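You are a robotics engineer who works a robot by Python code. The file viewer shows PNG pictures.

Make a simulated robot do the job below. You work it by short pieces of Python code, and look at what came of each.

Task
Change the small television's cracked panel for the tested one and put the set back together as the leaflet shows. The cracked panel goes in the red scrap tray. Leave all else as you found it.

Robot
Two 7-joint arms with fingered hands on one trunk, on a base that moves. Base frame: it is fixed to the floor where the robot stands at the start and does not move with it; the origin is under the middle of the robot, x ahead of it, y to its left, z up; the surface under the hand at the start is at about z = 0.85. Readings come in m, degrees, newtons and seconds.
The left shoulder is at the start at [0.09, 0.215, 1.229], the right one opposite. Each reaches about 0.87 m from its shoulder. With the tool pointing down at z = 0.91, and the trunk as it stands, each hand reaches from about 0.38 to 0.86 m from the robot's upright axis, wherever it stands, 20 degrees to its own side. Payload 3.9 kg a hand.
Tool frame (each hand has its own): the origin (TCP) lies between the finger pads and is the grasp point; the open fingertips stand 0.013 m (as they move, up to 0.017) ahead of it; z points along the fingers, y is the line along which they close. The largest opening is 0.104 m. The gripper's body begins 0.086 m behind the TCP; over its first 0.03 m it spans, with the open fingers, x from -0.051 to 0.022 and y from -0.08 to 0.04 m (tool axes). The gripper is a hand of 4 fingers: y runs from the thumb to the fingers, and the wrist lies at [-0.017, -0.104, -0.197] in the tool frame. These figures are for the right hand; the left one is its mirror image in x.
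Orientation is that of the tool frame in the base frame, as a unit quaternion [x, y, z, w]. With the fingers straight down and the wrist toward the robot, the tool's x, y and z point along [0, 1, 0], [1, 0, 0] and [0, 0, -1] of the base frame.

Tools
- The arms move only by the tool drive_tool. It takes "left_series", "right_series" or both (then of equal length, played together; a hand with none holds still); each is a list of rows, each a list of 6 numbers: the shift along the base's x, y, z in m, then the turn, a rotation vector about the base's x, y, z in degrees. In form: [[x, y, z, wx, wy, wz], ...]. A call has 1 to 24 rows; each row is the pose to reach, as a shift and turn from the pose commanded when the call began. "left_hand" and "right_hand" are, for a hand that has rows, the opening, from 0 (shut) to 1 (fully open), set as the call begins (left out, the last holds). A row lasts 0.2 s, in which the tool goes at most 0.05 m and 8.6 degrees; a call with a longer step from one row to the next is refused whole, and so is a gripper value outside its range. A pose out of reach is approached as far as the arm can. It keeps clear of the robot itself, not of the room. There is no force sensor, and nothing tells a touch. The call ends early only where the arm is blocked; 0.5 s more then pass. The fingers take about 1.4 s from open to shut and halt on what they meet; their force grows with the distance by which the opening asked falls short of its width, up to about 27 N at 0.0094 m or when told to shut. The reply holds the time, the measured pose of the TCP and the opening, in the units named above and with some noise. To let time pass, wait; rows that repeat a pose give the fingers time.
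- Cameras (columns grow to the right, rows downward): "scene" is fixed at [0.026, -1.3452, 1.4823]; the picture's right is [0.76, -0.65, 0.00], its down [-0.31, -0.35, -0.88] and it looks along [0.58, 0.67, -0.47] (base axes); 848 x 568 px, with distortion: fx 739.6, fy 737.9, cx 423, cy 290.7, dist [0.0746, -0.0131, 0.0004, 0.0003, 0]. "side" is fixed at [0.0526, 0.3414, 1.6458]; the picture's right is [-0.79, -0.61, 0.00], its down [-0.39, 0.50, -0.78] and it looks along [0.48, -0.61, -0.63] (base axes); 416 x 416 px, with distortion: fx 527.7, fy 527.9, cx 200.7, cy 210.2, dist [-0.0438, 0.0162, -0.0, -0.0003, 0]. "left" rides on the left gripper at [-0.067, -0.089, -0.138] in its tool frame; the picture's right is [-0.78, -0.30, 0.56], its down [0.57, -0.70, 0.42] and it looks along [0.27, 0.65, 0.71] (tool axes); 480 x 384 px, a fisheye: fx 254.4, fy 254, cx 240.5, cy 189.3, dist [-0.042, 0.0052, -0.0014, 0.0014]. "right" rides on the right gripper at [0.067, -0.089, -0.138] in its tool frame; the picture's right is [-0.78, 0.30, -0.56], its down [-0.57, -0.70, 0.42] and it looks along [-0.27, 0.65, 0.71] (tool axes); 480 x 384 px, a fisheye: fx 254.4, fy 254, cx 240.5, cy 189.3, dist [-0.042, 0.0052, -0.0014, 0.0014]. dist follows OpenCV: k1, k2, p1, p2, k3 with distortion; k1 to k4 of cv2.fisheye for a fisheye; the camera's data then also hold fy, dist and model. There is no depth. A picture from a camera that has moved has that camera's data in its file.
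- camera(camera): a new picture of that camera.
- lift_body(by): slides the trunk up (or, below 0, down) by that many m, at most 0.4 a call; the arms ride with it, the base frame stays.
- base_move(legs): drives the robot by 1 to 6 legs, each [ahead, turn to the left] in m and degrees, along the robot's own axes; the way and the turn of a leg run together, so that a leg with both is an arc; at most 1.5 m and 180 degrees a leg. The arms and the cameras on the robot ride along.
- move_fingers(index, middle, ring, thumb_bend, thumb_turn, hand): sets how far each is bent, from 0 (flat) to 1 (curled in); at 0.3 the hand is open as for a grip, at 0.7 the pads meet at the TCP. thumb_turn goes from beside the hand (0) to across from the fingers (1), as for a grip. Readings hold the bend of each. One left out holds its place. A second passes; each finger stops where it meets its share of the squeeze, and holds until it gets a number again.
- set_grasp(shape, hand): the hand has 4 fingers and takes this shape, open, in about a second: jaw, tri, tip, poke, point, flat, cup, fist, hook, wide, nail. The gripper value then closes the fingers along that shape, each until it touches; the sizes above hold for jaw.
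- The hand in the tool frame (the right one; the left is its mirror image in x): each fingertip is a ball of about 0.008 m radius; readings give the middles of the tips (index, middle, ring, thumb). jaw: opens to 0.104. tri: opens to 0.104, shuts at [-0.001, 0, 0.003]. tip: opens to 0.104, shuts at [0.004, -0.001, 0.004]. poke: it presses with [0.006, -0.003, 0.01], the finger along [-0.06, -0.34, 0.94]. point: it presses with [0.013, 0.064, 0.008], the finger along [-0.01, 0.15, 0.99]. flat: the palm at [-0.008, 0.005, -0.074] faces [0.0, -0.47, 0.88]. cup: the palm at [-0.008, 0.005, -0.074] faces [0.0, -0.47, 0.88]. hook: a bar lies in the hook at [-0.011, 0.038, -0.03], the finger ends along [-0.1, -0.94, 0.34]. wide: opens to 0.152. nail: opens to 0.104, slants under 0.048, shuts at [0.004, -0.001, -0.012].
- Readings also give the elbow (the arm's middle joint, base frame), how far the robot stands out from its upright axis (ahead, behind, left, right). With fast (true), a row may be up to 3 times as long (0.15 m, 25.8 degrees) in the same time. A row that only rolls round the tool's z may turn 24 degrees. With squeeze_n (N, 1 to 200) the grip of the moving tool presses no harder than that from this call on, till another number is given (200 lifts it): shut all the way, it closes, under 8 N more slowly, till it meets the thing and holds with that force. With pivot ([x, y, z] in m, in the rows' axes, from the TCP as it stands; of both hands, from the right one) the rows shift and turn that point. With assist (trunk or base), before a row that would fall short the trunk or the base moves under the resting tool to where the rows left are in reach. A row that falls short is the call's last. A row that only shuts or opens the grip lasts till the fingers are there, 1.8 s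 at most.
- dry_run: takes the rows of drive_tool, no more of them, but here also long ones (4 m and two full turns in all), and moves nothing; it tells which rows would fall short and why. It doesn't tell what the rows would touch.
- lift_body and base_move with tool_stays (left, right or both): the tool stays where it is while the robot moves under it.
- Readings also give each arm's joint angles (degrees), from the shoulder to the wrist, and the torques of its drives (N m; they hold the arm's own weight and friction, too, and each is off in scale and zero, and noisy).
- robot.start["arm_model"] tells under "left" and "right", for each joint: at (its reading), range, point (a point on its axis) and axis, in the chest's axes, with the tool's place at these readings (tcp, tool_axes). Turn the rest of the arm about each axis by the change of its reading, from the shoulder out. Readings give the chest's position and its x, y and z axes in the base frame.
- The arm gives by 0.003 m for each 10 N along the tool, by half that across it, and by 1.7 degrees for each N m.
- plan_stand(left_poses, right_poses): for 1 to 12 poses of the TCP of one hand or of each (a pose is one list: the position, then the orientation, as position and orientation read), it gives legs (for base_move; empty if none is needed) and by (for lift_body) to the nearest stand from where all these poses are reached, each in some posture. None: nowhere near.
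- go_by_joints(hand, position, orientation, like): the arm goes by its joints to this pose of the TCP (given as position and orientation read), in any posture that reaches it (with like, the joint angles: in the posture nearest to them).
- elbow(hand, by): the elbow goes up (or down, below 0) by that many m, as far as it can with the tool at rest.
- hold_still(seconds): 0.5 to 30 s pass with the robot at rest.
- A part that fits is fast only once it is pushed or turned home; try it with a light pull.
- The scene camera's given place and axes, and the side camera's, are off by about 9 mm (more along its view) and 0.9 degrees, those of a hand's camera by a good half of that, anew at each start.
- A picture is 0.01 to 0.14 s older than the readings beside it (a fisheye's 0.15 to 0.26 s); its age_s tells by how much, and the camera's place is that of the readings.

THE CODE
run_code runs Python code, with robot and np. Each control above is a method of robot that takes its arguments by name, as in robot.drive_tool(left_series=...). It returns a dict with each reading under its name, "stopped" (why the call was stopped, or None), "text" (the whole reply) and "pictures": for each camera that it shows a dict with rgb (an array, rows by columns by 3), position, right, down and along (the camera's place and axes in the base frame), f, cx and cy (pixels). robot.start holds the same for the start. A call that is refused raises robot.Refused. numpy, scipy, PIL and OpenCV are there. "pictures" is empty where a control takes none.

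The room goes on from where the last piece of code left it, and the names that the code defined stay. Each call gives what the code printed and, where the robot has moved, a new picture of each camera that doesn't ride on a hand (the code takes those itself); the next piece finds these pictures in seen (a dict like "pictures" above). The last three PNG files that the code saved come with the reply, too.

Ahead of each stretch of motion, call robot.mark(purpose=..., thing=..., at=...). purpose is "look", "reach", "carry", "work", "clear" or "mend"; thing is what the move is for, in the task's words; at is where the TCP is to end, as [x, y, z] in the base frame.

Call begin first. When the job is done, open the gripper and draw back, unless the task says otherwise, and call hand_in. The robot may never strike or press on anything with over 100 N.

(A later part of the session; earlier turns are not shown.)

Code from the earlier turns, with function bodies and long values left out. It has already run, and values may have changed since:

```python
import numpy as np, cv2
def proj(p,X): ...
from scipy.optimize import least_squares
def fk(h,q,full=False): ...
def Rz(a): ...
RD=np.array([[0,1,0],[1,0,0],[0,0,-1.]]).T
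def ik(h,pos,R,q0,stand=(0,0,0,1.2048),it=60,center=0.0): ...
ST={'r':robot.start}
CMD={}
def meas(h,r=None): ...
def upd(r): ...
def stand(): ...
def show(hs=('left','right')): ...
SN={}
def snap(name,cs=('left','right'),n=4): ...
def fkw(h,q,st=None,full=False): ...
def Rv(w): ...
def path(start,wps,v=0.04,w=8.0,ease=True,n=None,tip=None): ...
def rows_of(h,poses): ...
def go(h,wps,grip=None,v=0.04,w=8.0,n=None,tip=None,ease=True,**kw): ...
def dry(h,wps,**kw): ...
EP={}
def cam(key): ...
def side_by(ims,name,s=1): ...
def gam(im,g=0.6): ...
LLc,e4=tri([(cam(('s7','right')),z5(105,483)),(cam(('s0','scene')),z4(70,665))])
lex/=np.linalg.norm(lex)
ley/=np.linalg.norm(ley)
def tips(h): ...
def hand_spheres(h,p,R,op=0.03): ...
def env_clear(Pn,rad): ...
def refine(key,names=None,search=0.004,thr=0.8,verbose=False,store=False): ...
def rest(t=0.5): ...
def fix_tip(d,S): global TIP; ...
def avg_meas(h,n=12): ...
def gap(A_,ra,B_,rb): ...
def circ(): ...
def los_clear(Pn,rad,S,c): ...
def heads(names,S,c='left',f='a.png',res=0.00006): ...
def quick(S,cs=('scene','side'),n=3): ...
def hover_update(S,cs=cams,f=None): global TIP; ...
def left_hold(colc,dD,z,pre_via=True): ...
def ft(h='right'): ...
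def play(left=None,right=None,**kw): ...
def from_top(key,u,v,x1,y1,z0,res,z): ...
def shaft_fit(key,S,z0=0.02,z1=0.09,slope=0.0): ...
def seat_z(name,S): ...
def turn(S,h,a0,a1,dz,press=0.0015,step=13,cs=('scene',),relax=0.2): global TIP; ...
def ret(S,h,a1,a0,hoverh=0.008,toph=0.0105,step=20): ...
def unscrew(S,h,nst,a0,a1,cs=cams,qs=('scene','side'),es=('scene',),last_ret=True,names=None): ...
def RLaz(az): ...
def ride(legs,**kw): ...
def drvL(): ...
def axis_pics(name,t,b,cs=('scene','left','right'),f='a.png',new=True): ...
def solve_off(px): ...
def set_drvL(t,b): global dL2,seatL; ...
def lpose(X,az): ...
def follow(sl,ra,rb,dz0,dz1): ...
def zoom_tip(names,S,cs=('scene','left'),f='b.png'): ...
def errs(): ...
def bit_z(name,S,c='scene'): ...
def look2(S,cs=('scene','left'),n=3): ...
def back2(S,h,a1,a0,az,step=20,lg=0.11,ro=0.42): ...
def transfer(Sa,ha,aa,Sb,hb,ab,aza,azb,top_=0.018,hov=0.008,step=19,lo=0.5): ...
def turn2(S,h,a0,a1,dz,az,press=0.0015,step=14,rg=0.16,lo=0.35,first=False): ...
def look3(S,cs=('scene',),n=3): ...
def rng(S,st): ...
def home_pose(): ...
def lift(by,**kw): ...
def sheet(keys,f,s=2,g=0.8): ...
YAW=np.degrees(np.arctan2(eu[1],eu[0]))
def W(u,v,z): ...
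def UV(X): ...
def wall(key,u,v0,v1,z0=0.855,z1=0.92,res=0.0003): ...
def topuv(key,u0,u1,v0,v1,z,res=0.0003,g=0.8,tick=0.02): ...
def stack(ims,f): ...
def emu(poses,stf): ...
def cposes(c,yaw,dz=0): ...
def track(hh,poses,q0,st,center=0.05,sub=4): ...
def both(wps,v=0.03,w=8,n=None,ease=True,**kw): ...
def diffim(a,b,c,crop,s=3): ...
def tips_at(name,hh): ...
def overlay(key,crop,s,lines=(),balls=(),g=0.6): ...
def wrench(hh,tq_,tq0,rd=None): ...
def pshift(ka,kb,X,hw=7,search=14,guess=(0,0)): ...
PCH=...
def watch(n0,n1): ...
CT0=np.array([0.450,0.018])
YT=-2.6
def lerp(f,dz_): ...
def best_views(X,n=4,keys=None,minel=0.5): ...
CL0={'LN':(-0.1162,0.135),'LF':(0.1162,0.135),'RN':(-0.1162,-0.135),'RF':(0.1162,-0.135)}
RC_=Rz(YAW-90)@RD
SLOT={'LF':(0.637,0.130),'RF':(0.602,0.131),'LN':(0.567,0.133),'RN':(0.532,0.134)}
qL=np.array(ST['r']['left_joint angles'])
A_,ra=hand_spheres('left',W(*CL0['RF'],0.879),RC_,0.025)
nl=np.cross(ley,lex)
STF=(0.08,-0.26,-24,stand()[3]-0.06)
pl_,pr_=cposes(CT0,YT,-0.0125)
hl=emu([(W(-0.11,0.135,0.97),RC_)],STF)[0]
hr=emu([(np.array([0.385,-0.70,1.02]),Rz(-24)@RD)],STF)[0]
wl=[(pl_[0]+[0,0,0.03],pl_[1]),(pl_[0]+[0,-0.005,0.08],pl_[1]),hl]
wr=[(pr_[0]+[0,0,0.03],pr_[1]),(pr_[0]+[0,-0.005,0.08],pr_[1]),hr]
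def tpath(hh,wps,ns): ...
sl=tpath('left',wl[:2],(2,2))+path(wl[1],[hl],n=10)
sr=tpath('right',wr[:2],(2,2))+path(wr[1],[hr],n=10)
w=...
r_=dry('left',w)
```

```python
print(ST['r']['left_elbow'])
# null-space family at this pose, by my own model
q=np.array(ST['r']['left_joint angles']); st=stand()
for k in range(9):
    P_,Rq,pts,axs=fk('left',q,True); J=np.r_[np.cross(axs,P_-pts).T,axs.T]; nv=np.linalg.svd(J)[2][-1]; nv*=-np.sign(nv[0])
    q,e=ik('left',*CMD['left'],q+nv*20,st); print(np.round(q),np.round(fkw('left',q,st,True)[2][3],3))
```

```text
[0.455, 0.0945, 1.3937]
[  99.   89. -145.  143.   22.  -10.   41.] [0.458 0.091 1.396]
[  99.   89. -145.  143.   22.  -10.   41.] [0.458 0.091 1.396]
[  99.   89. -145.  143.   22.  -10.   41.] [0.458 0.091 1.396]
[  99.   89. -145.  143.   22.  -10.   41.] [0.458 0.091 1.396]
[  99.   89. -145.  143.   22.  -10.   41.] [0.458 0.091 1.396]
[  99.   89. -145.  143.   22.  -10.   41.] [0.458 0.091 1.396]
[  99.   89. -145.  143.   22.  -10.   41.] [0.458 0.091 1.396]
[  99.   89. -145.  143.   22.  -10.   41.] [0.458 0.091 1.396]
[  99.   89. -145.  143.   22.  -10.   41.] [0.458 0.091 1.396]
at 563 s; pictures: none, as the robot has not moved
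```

```python
r=go('left',[(W(-0.106,0.135,0.905),RC_)],grip=0.29,v=0.022)
r=upd(robot.elbow(hand='left',by=-0.13)); rest(); show(); print(ST['r']['left_elbow']); ft('left'); errs()
r_=dry('left',w)
snap('k2',('scene','side','left'),5); refine(('k2','left'),search=0.008,verbose=True); print([UV(t).tolist() for t in tips('left')])
sheet([('k2','left')],'a.png',s=2.5,g=0.8)
```

```text
left [ 0.4655 -0.2733  0.9033] w 0.0299 q [68.9, 84.9, -121.9, 133.1, 11.1, -10.2, 45.1]  err mm [-1.7 -0.1 -1.7] deg [-0.23  0.12 -0.34]
t 566.6 stand [  0.0787  -0.2586 -24.6891   1.3003]
left [ 0.4658 -0.2733  0.9032] w 0.0313 q [2.8, 74.5, -44.4, 138.1, 53.9, -39.8, -9.9]  err mm [-1.4 -0.1 -1.8] deg [-0.23  0.12 -0.34]
right [ 0.3782 -0.7034  1.0194] w 0.1141 q [-9.6, 41.8, -7.8, 139.0, 22.7, -82.0, 32.8]  err mm [-0.2 -0.3 -0.8] deg [-0.02 -0.08 -0.11]
t 569.2 stand [  0.0785  -0.2586 -24.6839   1.3005]
[0.3787, 0.1478, 1.2055]
[[-8.7, 22.0, 4.0], [11.3, -3.9, -45.5], [30.2, -6.7, -52.5], [-1.1, -23.9, 1.8]] [0.59, 0.93, 0.95, 0.57, 1.0] 0.0313
left err [-1.4 -0.1 -1.8] rot [-0.2  0.1 -0.3] w 0.0313  right err [-0.2 -0.3 -0.8] rot [-0.  -0.1 -0.1] w 0.1141  
every row is in reach
left fingertips at the last pose, as now bent (base frame): [[0.45, -0.564, 0.874], [0.47, -0.539, 0.924], [0.489, -0.536, 0.931], [0.46, -0.518, 0.876]]
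('k2', 'left') 5 [ 0.6  0.  -0.9] [ 0.12 -0.3  -0.41] med 0.28
[[-0.1162, 0.1129, 0.8993], [-0.096, 0.1389, 0.9487], [-0.0771, 0.1416, 0.9556], [-0.1084, 0.1587, 0.9013]]
at 569 s; pictures: scene, side, a.png
```

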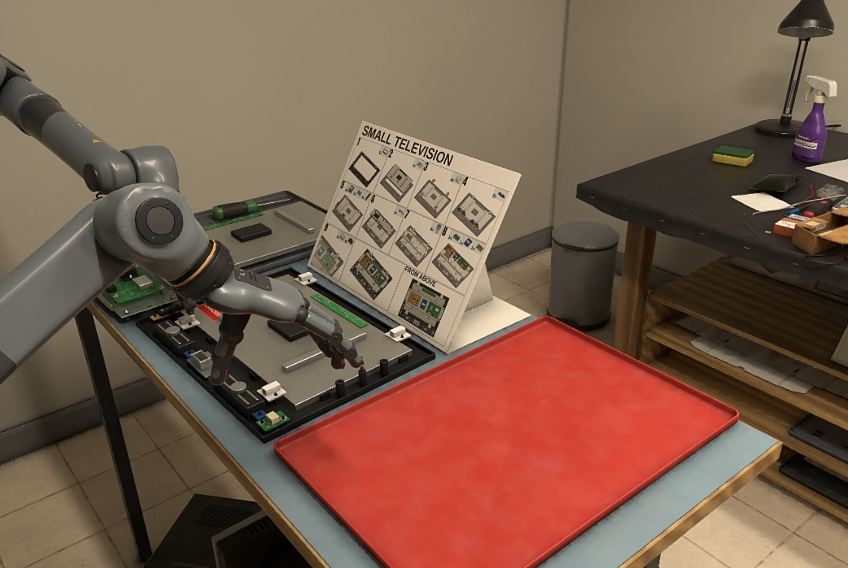

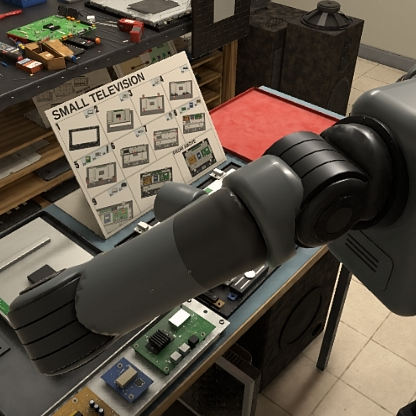

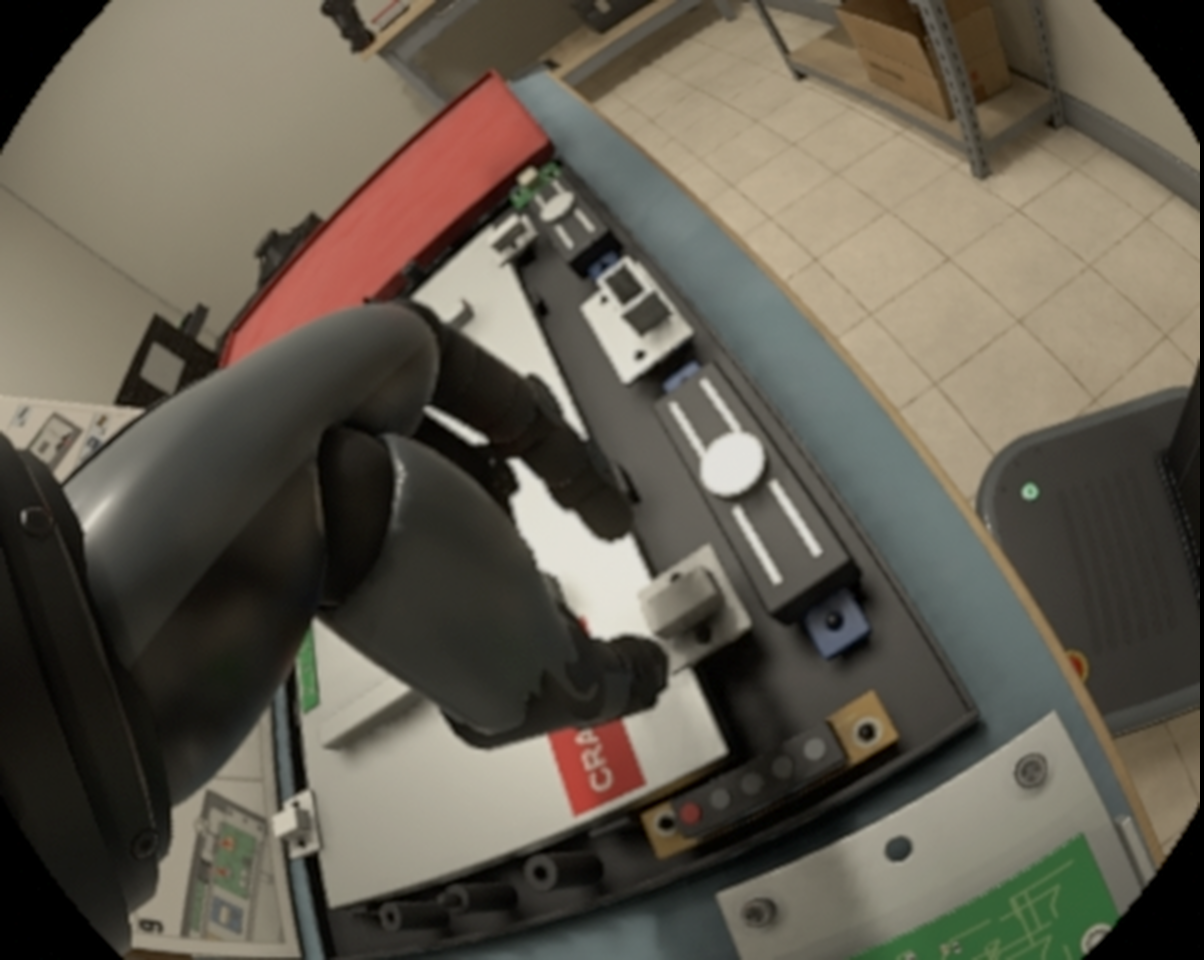

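```python
def clip_lines(c,yaw,zp=0.8665,hh_=0.011):
    R=Rz(yaw); c=np.array([c[0],c[1],zp]); f=lambda a_,b_,z:c+R@np.array([a_,b_,z]); L=[]
    for (a_,b_,z) in((0.015,0.016,0),(0.011,0.0055,hh_)):
        Q=[f(a_,b_,z),f(-a_,b_,z),f(-a_,-b_,z),f(a_,-b_,z)]; L+=[(Q[i],Q[(i+1)%4]) for i in range(4)]
    for s_ in(-1,1):
        Q=[f(0.0026*np.cos(t),s_*0.011+0.0026*np.sin(t),0) for t in np.linspace(0,2*np.pi,9)]; L+=[(Q[i],Q[i+1],2) for i in range(8)]
    return L
def view(key,X,hw,s,lines=(),balls=(),g=0.8,pts=()):
    p=cam(key); u=np.round(proj(p,np.array(X))[0]).astype(int); o=u-hw
    big=cv2.copyMakeBorder(gam(p['rgb'],g),100,100,100,100,cv2.BORDER_CONSTANT); im=cv2.resize(big[o[1]+100:o[1]+100+2*hw,o[0]+100:o[0]+100+2*hw],None,fx=s,fy=s,interpolation=cv2.INTER_CUBIC).copy()
    f=lambda X_:((proj(p,np.array(X_))-o+0.5)*s-0.5)
    for l in lines:
        for q_ in f(np.linspace(l[0],l[1],l[2] if len(l)>2 else 9)): cv2.circle(im,(int(round(q_[0])),int(round(q_[1]))),1,(255,0,255),-1)
    for X_ in balls:
        v=X_-p['position']; e1=np.cross(v,[0,0,1.]); e1/=np.linalg.norm(e1); e2=np.cross(v,e1); e2/=np.linalg.norm(e2)
        for q_ in f([X_+0.008*(np.cos(t)*e1+np.sin(t)*e2) for t in np.linspace(0,6.28,24)]): cv2.circle(im,(int(round(q_[0])),int(round(q_[1]))),1,(0,255,255),-1)
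    for X_ in pts:
        q_=f([X_])[0]; cv2.drawMarker(im,(int(round(q_[0])),int(round(q_[1]))),(0,255,0),cv2.MARKER_CROSS,9,1)
    return im
ims=[]
for k,nme,hw,s in((('k2','left'),'LN',32,8),(('s11','left'),'LN',21,12),(('k1','right'),'RN',21,12),(('k2','scene'),'RN',18,14),(('k2','scene'),'RF',16,16),(('h22','left'),'LF',21,12)):
    c=W(*CL0[nme],0.87); ims.append(view(k,c,hw,s,clip_lines(c,YAW),pts=[W(CL0[nme][0],CL0[nme][1]+s_*0.011,0.870) for s_ in(-1,1)])[:500,:500])
stack([np.concatenate(ims[:3],1),np.concatenate(ims[3:],1)],'a.png')
```

```text
at 569 s; pictures: a.png
```

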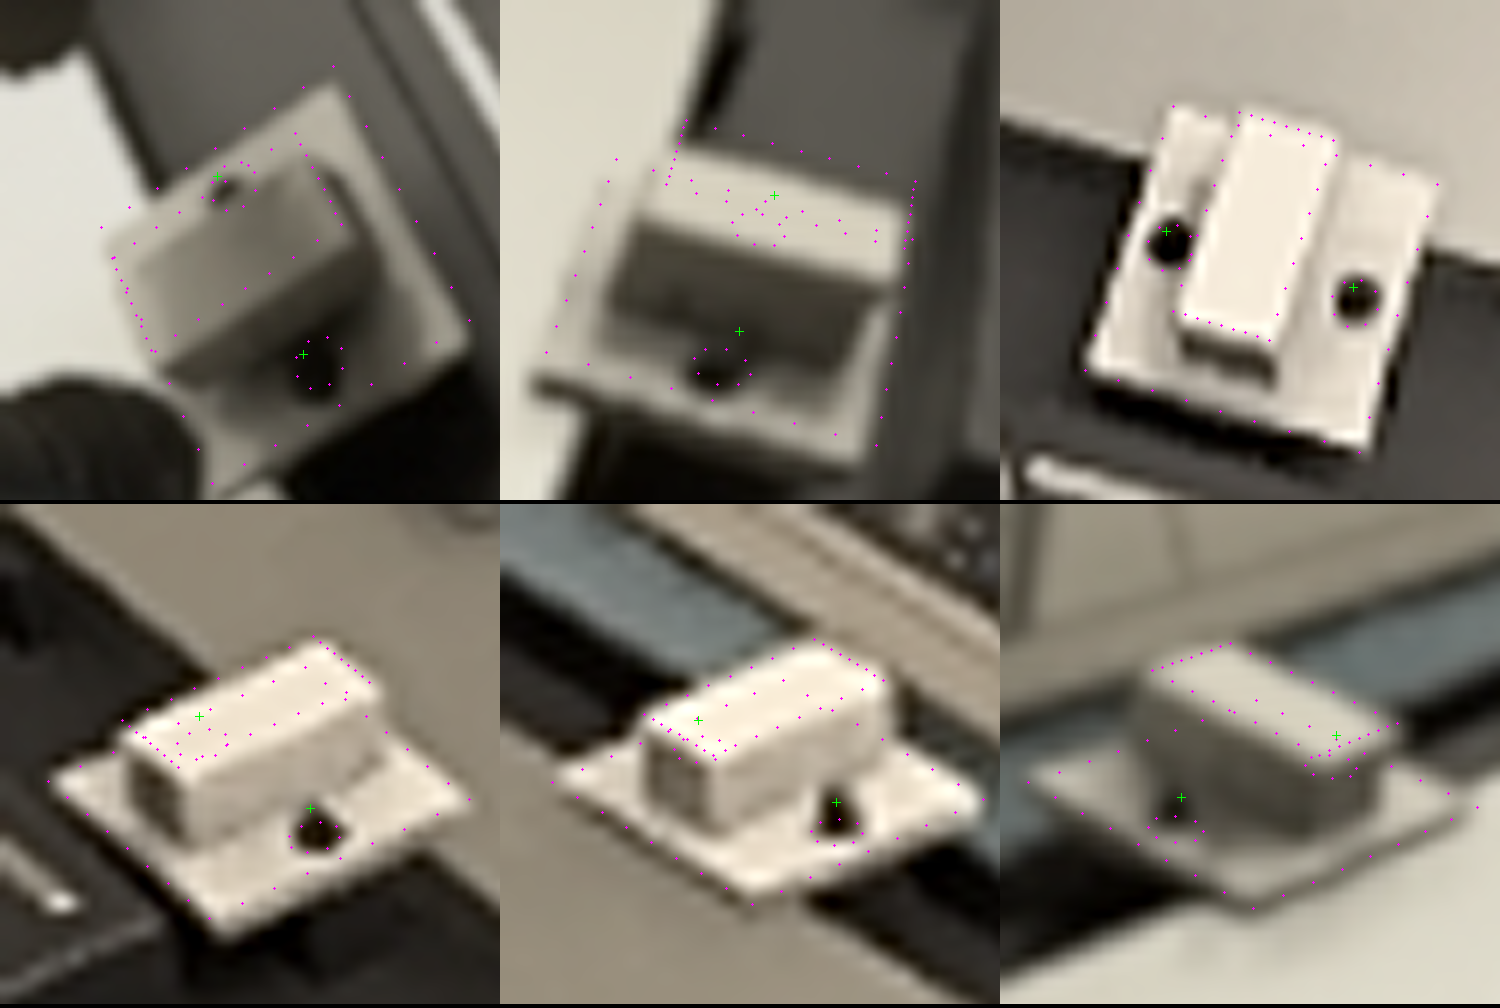

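```python
PIN=np.array([-0.0042,-0.0007,0.003]); APIN=15.5
def pinch_pose(c,yaw,off,z):
    R=Rz(yaw-90+APIN)@RD; X=np.array([c[0],c[1],z])+Rz(yaw)@np.array([off,0,0]); return X-R@PIN,R
def clip_view(name,c,yaw,zp=0.866,balls=True,extra=()):
    ims=[view((name,'left'),[c[0],c[1],zp+0.005],42,7,clip_lines(c,yaw,zp),tips_at(name,'left')[[0,3]]+EP[name,'left'][:3] if balls else ())]
    for cc in extra: ims.append(view((name,cc),[c[0],c[1],zp+0.008],24,12,clip_lines(c,yaw,zp),tips_at(name,'left')[[0,3]] if balls else ()))
    return ims
cLN=W(*CL0['LN'],0)
r=go('left',[pinch_pose(cLN+[0.0008,0,0],YAW,0.007,0.884),pinch_pose(cLN+[0.0008,0,0],YAW,0.007,0.8755)],grip=0.22,v=0.012,quiet=True); rest(); errs(); ft('left')
TQL=ST['r']['left_joint torques']
snap('k3',('scene','side','left'),5); refine(('k3','left'),search=0.008,verbose=True); print([UV(t).tolist() for t in tips('left')[[0,3]]])
side_by(clip_view('k3',cLN,YAW,extra=('scene','side')),'a.png')
```

```text
left err [-0.2  0.3 -1.2] rot [-0.4  0.2 -0.2] w 0.0242  right err [ 0.4  0.9 -1.6] rot [ 0.   0.1 -0.1] w 0.1141  
[[-8.9, 20.6, 4.9], [11.3, -3.9, -45.5], [29.1, -6.6, -54.3], [0.2, -21.2, 3.1]] [0.59, 0.93, 0.95, 0.61, 1.0] 0.0242
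('k3', 'left') 7 [ 0.2  1.8 -0.7] [ 0.12  0.11 -0.23] med 0.18
[[-0.1075, 0.1135, 0.8726], [-0.1097, 0.1562, 0.8741]]
at 571 s; pictures: scene, side, a.png
```

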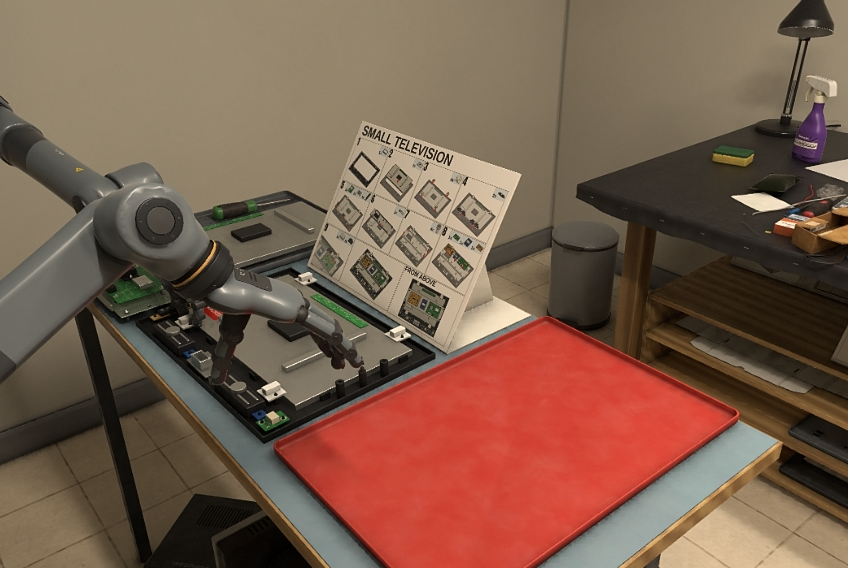

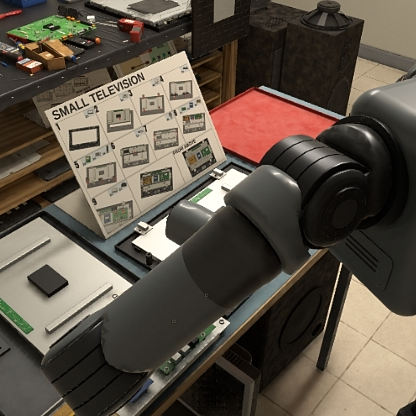

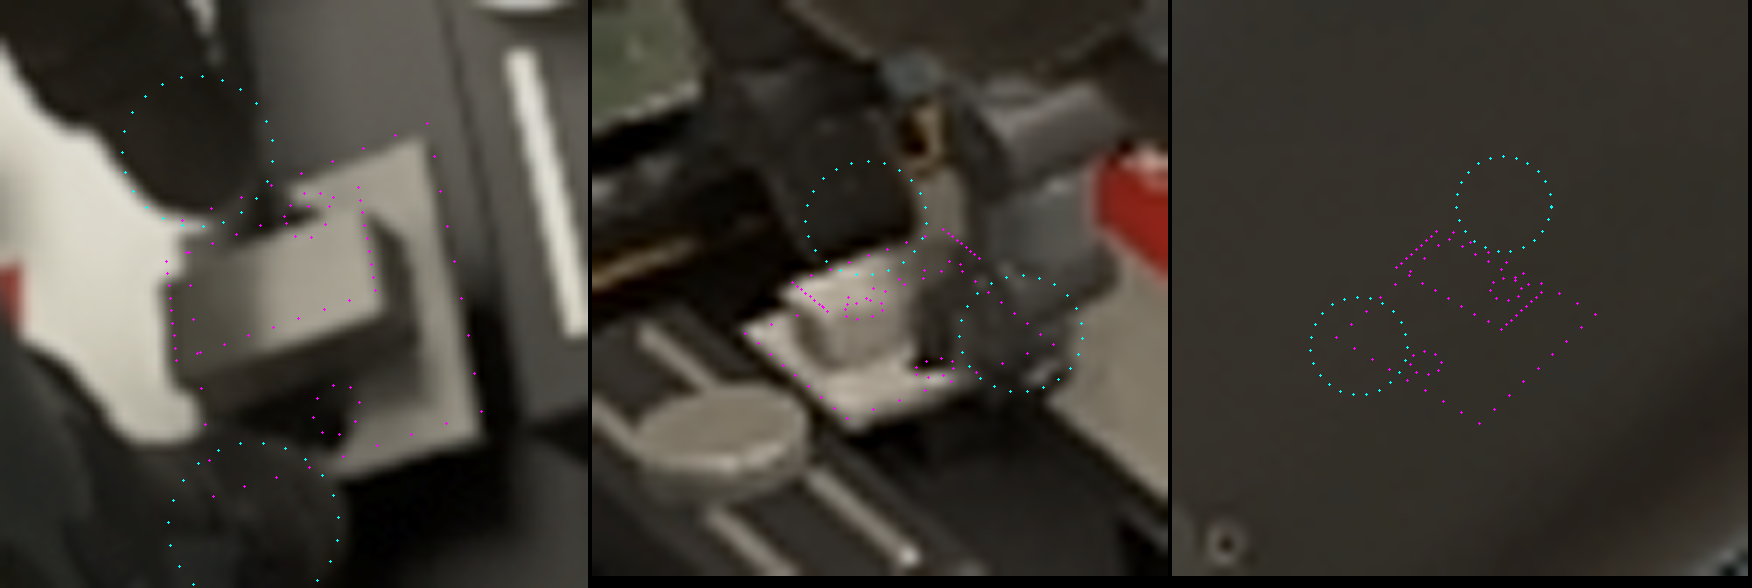

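```python
APIN=13
def bez(n0,n1): return [pshift((n0,'scene'),(n1,'scene'),PCH['scene'][k],hw=6,search=6)[0].tolist() for k in('bezRF','bezRN')]+[pshift((n0,'scene'),(n1,'scene'),W(-0.165,0.2,0.858),hw=6,search=6)[0].tolist()]
P0_=pinch_pose(cLN+[0.0003,0.0005,0],YAW,0.007,0.8760)
r=go('left',[P0_],n=1,quiet=True); r=play(left=[P0_],lh=0.0,quiet=True); rest(); errs(); ft('left'); print(wrench('left',ST['r']['left_joint torques'],TQL),[UV(t).tolist() for t in tips('left')[[0,3]]])
snap('k4',('scene','left'),4); refine(('k4','left'),search=0.008,verbose=True)
side_by(clip_view('k4',cLN,YAW,extra=('scene',)),'a.png')
```

```text
left err [-0.1 -0.6 -0.5] rot [-0.4  0.1  0.2] w 0.0083  right err [ 0.2  0.9 -1.6] rot [-0.  -0.1 -0.1] w 0.1141  
[[-8.3, 13.5, 4.8], [11.6, -3.5, -49.0], [30.5, -6.7, -58.2], [0.9, -13.1, 3.1]] [0.64, 0.95, 0.97, 0.68, 1.0] 0.0083
[-1.2  1.2 -2.6] [[-0.1097, 0.1201, 0.8738], [-0.1068, 0.1481, 0.8753]]
('k4', 'left') 7 [ 0.4  0.5 -0. ] [ 0.24 -0.11 -0.35] med 0.07
at 574 s; pictures: scene, side, a.png
```

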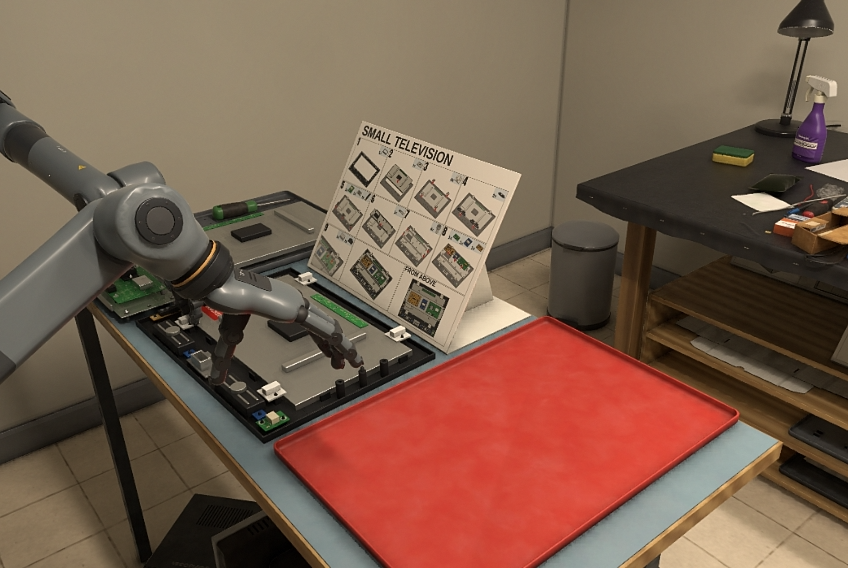

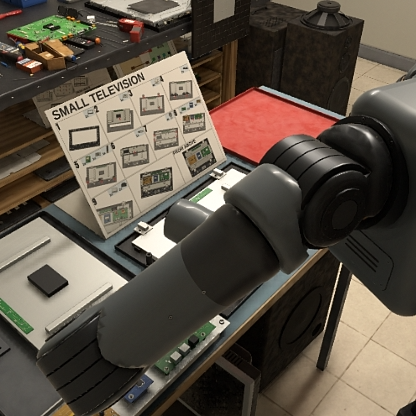

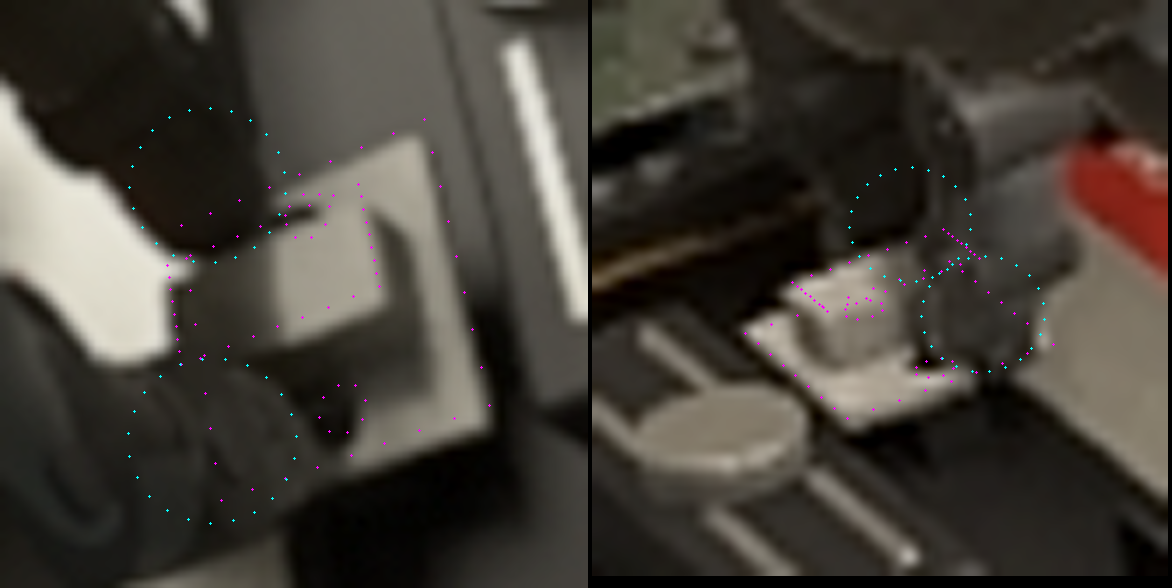

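```python
robot.mark(purpose='work',thing='panel clip (near left): pull it off its pegs',at=[float(v) for v in P0_[0]+[0,0,0.012]])
ims=[]
for z in(0.0015,0.003,0.0045,0.006):
    r=play(left=[(P0_[0]+[0,0,z],P0_[1])],quiet=True); pm,Rm=meas('left'); n_='k5_%d'%round(z*1e4); snap(n_,('scene',),3)
    print(z,'err',np.round((pm-CMD['left'][0])*1e3,1),wrench('left',ST['r']['left_joint torques'],TQL),'w',ST['r']['left_width'],bez('k4',n_))
    ims.append(view((n_,'scene'),W(*CL0['LN'],0.874),22,9,clip_lines(cLN,YAW,0.866)))
    if ST['r']['left_width']<0.005: break
side_by(ims,'a.png'); ft('left')
```

```text
0.0015 err [-0.2 -0.4 -2. ] [-1.9  3.   0. ] w 0.008 [[-0.01, -0.0], [-0.0, 0.0], [-0.04, 0.01]]
0.003 err [-0.2 -0.3 -3.4] [-2.9  6.4  7. ] w 0.0081 [[-0.01, -0.0], [-0.0, 0.0], [-0.03, 0.0]]
0.0045 err [-0.3  1.  -2.2] [-0.1  1.7 -0.1] w 0.0078 [[-0.06, -0.0], [-0.21, -0.07], [-0.17, 0.01]]
0.006 err [-0.4  1.5 -1.5] [0.9 3.  2. ] w 0.0077 [[-0.06, -0.0], [-0.21, -0.07], [-0.19, -0.0]]
[[-8.5, 14.9, 5.1], [10.9, -3.0, -57.1], [30.0, -5.3, -63.7], [2.9, -12.1, 3.1]] [0.64, 1.0, 1.0, 0.68, 1.0] 0.0077
at 576 s; pictures: scene, side, a.png
```

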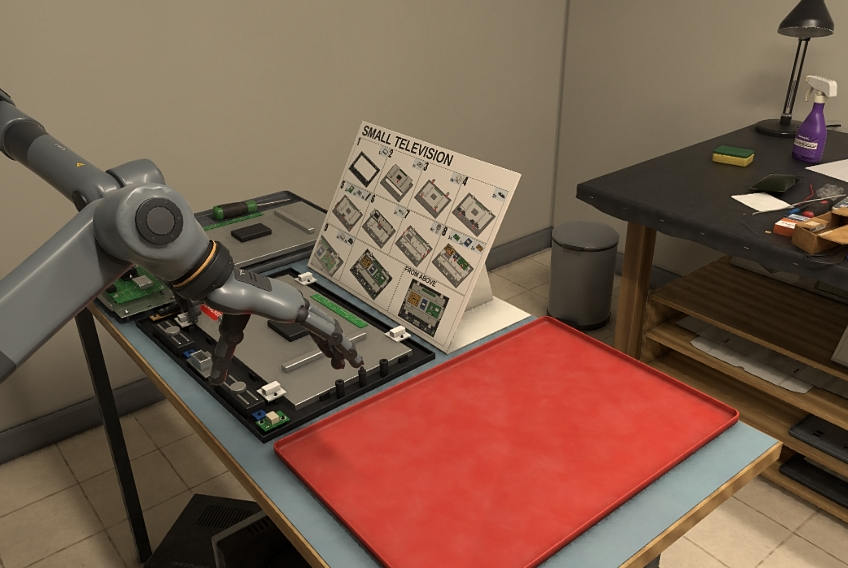

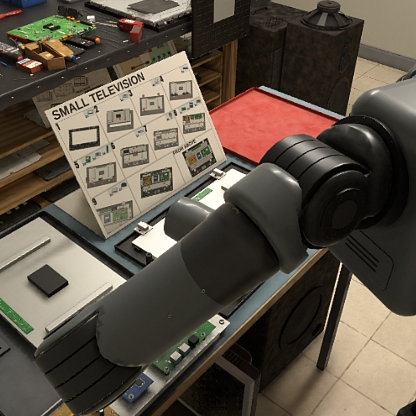

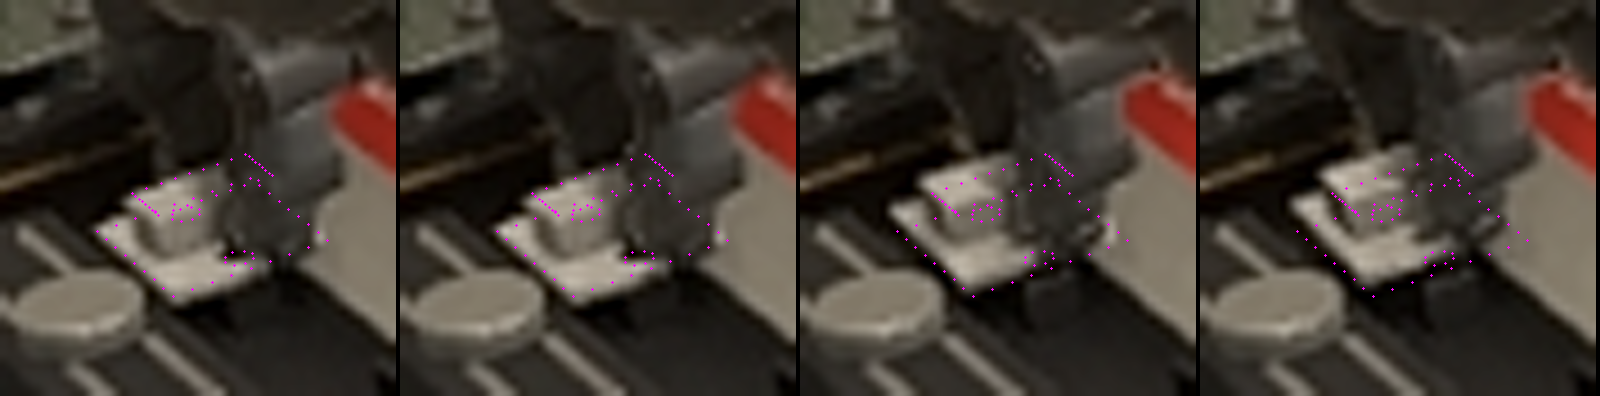

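```python
robot.mark(purpose='carry',thing='panel clip (near left), to the grey tray',at=[float(v) for v in pinch_pose(SLOT['LN'],YAW,0.007,0.866)[0]])
r=go('left',[(P0_[0]+[0,0,0.012],P0_[1]),(P0_[0]+[0,0,0.035],P0_[1])],v=0.015,quiet=True); rest(); ft('left'); errs()
snap('k6',('scene','left'),5); refine(('k6','left'),search=0.008,verbose=True)
pm,Rm=meas('left'); p4,R4=meas('left',SN['k4','left']['rd']); cX=pm+Rm@(R4.T@(W(*CL0['LN'],0.866)-p4)); print(cX)
side_by(clip_view('k6',cX,YAW,cX[2],extra=('scene',)),'a.png'); sheet([('k6','left')],'b.png',s=2.5)
```

```text
[[-6.9, -13.8, -7.4], [11.3, -1.8, -57.2], [29.5, -4.2, -64.6], [5.2, 7.0, -4.9]] [0.78, 1.0, 1.0, 0.75, 1.0] 0.0044
left err [-1.2  0.6 -2.1] rot [-0.1 -0.2 -0.1] w 0.0044  right err [-0.3  1.  -1.3] rot [-0.  -0.1 -0.1] w 0.1141  
('k6', 'left') 8 [1.1 0.6 0. ] [ 0.12 -0.16 -0.23] med 0.09
[ 0.45598353 -0.27157788  0.89933723]
at 578 s; pictures: scene, side, a.png, b.png
```

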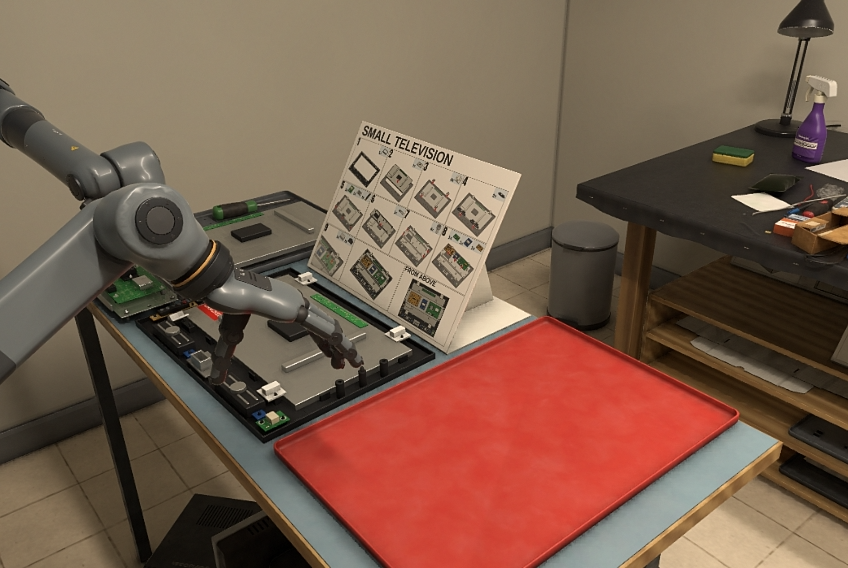

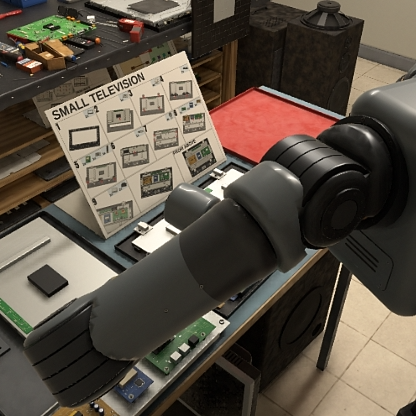

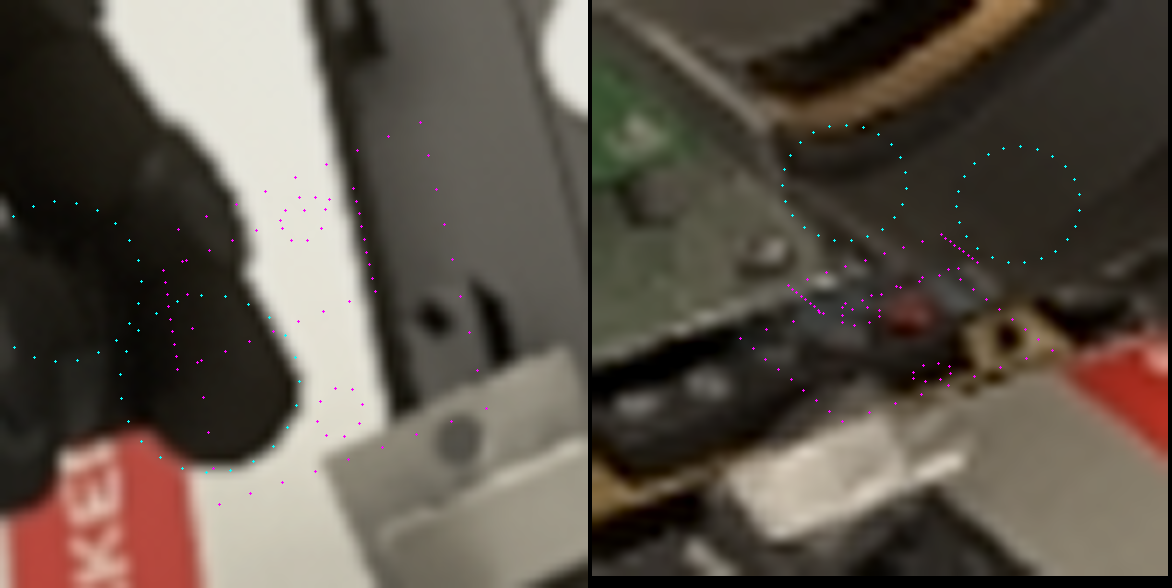

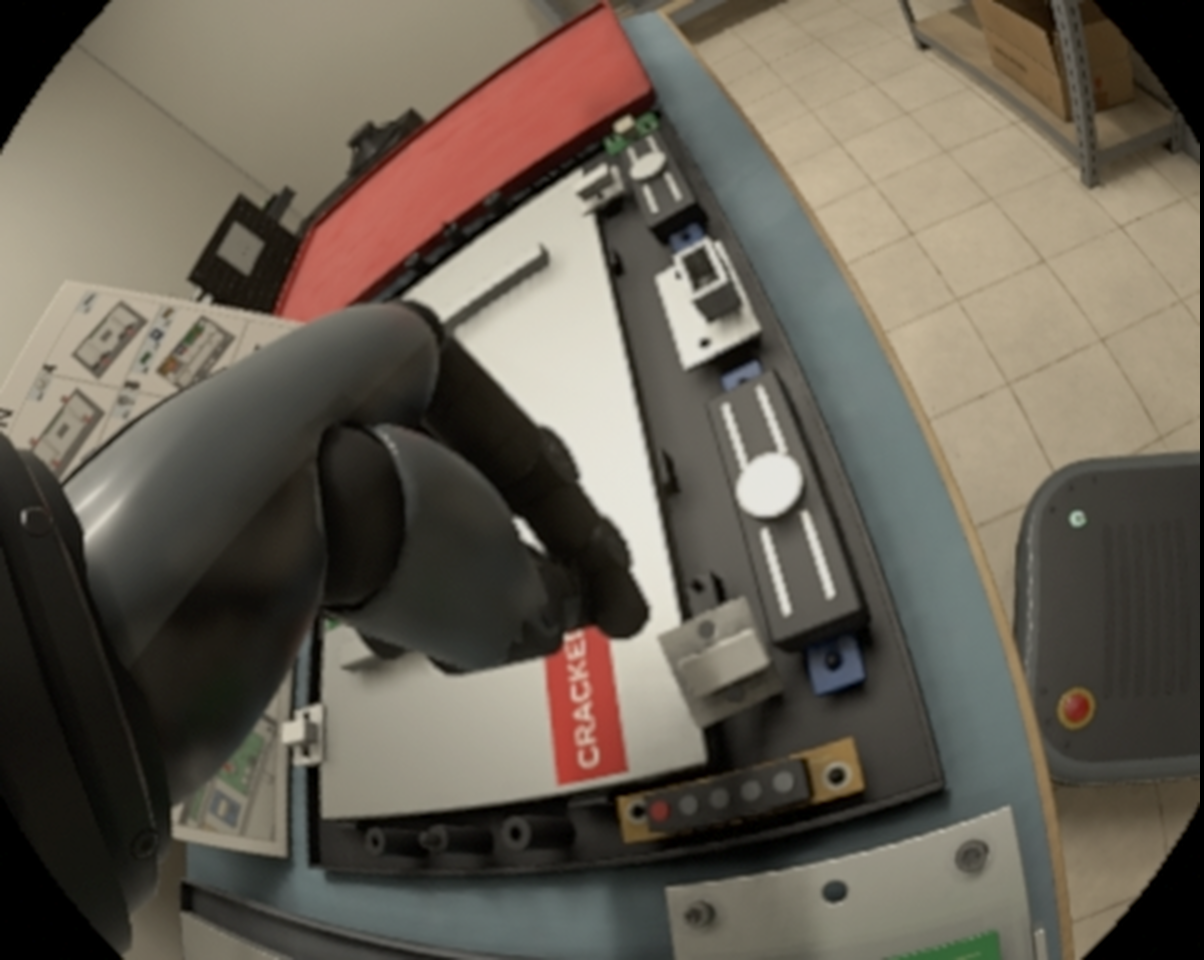

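```python
snap('k6',('side','right'),5); refine(('k6','right'),search=0.008,verbose=True)
X=W(-0.117,0.152,0.868)
ZV=[]; ims=[]
for k,hw,s in((('k6','left'),36,9),(('k6','scene'),20,16),(('k6','right'),20,16)):
    im=view(k,X,hw,s,g=0.7); ims.append(im); u=np.round(proj(cam(k),X)[0]).astype(int); ZV.append((k,u-hw,s))
side_by(ims,'a.png'); print(ZV,[i.shape for i in ims])
```

```text
('k6', 'right') 6 [-0.3 -0.2 -0.1] [-0.03  0.05  0.08] med 0.17
Traceback (most recent call last):
  File "code150", line 6, in <module>
    im=view(k,X,hw,s,g=0.7); ims.append(im); u=np.round(proj(cam(k),X)[0]).astype(int); ZV.append((k,u-hw,s))
  File "code145", line 11, in view
    big=cv2.copyMakeBorder(gam(p['rgb'],g),100,100,100,100,cv2.BORDER_CONSTANT); im=cv2.resize(big[o[1]+100:o[1]+100+2*hw,o[0]+100:o[0]+100+2*hw],None,fx=s,fy=s,interpolation=cv2.INTER_CUBIC).copy()
                                                                                    ~~~~~~~~~~^^^^^^^^^^^^^^^^^^^^^^^^^^^^^^^^^^^^^^^^^^^^^^^^^^^^^^^^^^^^^^^^^^^^^^^^^^^^^^^^^^^^^^^^^^^^^^^^^
cv2.error: OpenCV(4.12.0) /io/opencv/modules/imgproc/src/resize.cpp:4208: error: (-215:Assertion failed) !ssize.empty() in function 'resize'
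at 578 s; pictures: none, as the robot has not moved
```

```python
side_by(ims,'a.png'); print(ZV,[i.shape for i in ims])
```

```text
[(('k6', 'left'), array([249, 226]), 9), (('k6', 'scene'), array([162, 297]), 16)] [(648, 648, 3), (640, 640, 3)]
at 578 s; pictures: a.png
```

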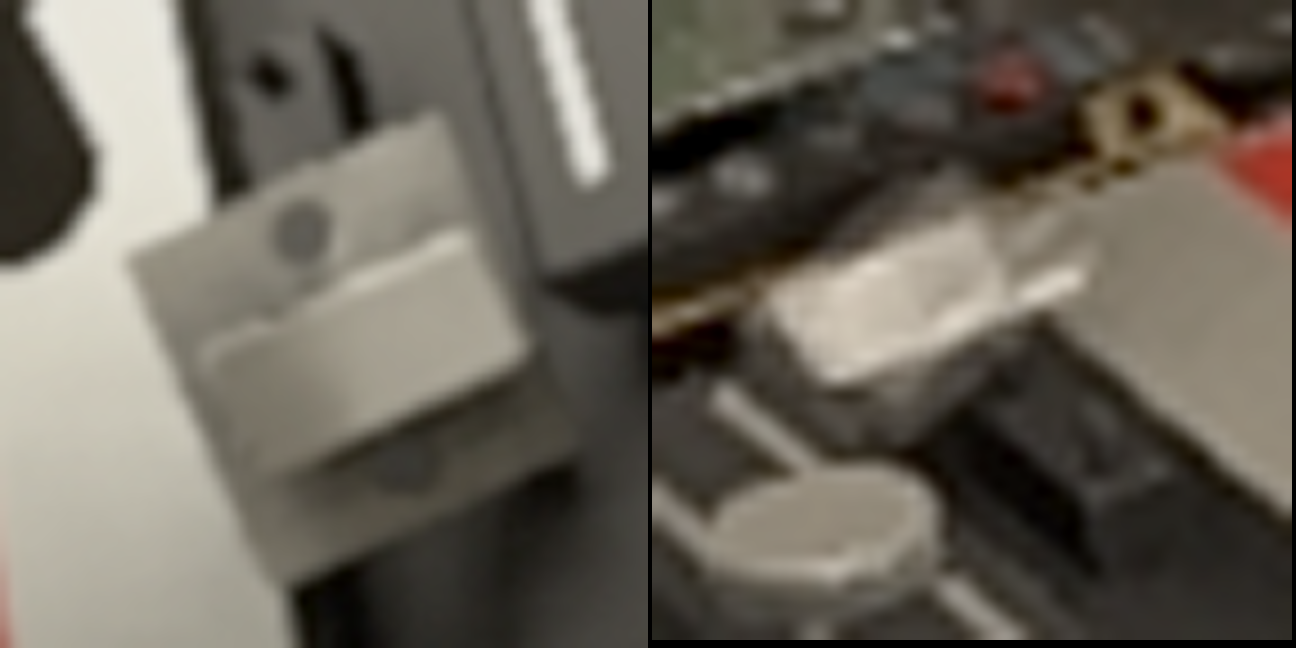

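```python
CM={'p+-':(0.015,-0.016,0),'p--':(-0.015,-0.016,0),'p-+':(-0.015,0.016,0),'p++':(0.015,0.016,0),'h+-':(0.011,-0.0058,0.011),'h--':(-0.011,-0.0058,0.011),'h-+':(-0.011,0.0058,0.011),'h++':(0.011,0.0058,0.011),'o-':(0,-0.011,0),'o+':(0,0.011,0)}
def fit_clip(obs,X0,yaw0):
    def f(x):
        R=Rv(x[3:])@Rz(yaw0); o=[]
        for (k,org,s,xo),pts,w_ in obs:
            P_=np.array([X0+x[:3]*1e-3+R@np.array(CM[n]) for n in pts]); uv=(np.array(list(pts.values()),float)-[xo,0]+0.5)/s-0.5+org
            o+=list(((proj(cam(k),P_)-uv)*w_).ravel())
        return np.array(o)
    s=least_squares(f,np.zeros(6),loss='soft_l1'); R=Rv(s.x[3:])@Rz(yaw0); X=X0+s.x[:3]*1e-3
    print('clip at',np.round(X,4),UV(X),'rot',np.round(s.x[3:],1),'rms',np.round(np.sqrt(np.mean(s.fun**2)),2)); return X,R
Xc,Rcl=fit_clip([((*ZV[0],0),{'p+-':(128,258),'p--':(440,113),'p-+':(582,455),'p++':(285,590),'h+-':(197,350),'h--':(470,228),'h-+':(530,355),'h++':(262,478),'o-':(302,234),'o+':(405,465)},1),
 ((*ZV[1],652),{'h-+':(765,285),'h--':(828,382),'h+-':(1010,305),'h++':(965,215),'p+-':(1090,275)},1)],X,YAW)
print({n:UV(Xc+Rcl@np.array(CM[n])).tolist() for n in CM})
def clip_lines2(X,R):
    return [(X+R@l[0],X+R@l[1],*l[2:]) for l in clip_lines([0,0],0,0)]
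side_by([view(k,X,hw,s,clip_lines2(Xc,Rcl),g=0.6) for k,hw,s in((('k6','left'),36,9),(('k6','scene'),20,16))],'a.png')
```

```text
clip at [ 0.4552 -0.2538  0.8652] [-0.1185  0.154   0.8652] rot [-19.3 -18.3   8.4] rms 1.75
{'p+-': [-0.1031, 0.142, 0.875], 'p--': [-0.1312, 0.1362, 0.8662], 'p-+': [-0.134, 0.1661, 0.8554], 'p++': [-0.1059, 0.1719, 0.8642], 'h+-': [-0.1114, 0.1539, 0.8802], 'h--': [-0.132, 0.1497, 0.8738], 'h-+': [-0.1331, 0.1606, 0.8699], 'h++': [-0.1124, 0.1648, 0.8763], 'o-': [-0.1175, 0.1437, 0.8689], 'o+': [-0.1195, 0.1643, 0.8615]}
at 578 s; pictures: a.png
```

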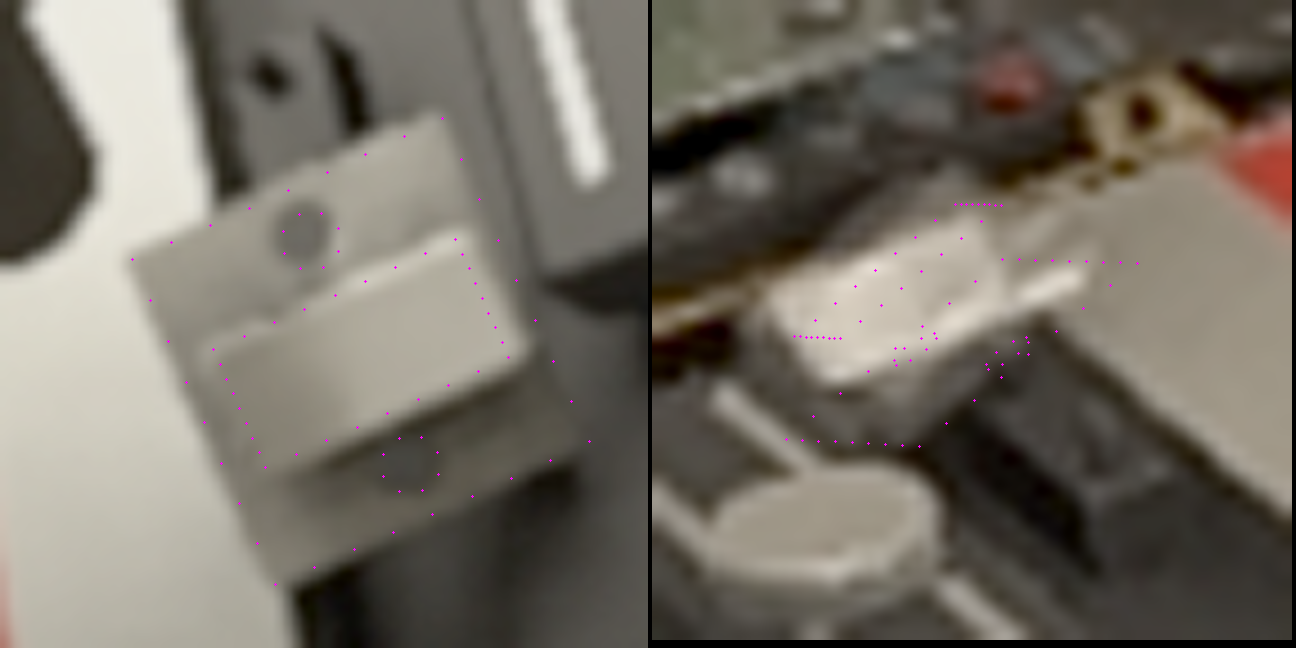

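```python
CM.update({'b+-':(0.011,-0.0058,0),'b--':(-0.011,-0.0058,0),'b-+':(-0.011,0.0058,0),'b++':(0.011,0.0058,0)})
Xc,Rcl=fit_clip([((*ZV[0],0),{'p+-':(128,258),'p--':(440,113),'p-+':(582,455),'p++':(285,590),'h+-':(197,350),'h--':(470,228),'h-+':(530,355),'h++':(262,478),'o-':(302,234),'o+':(405,465)},1),
 ((*ZV[1],652),{'h--':(765,290),'b--':(828,382),'b+-':(1010,300),'h+-':(965,215),'p+-':(1090,270)},1)],X,YAW)
print({n:UV(Xc+Rcl@np.array(CM[n])).tolist() for n in CM})
side_by([view(k,X,hw,s,clip_lines2(Xc,Rcl),g=0.6) for k,hw,s in((('k6','left'),36,9),(('k6','scene'),20,16))],'a.png')
```

```text
clip at [ 0.453  -0.252   0.8704] [-0.1208  0.1558  0.8704] rot [-19.4 -17.7   8.2] rms 1.44
{'p+-': [-0.1053, 0.1436, 0.88], 'p--': [-0.1335, 0.1379, 0.8716], 'p-+': [-0.1363, 0.1679, 0.8607], 'p++': [-0.108, 0.1736, 0.8692], 'h+-': [-0.1136, 0.1557, 0.8853], 'h--': [-0.1342, 0.1515, 0.8791], 'h-+': [-0.1352, 0.1624, 0.8751], 'h++': [-0.1146, 0.1665, 0.8814], 'o-': [-0.1198, 0.1455, 0.8741], 'o+': [-0.1217, 0.1661, 0.8666], 'b+-': [-0.1099, 0.1524, 0.8754], 'b--': [-0.1306, 0.1483, 0.8692], 'b-+': [-0.1316, 0.1591, 0.8653], 'b++': [-0.1109, 0.1633, 0.8715]}
at 578 s; pictures: a.png
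```

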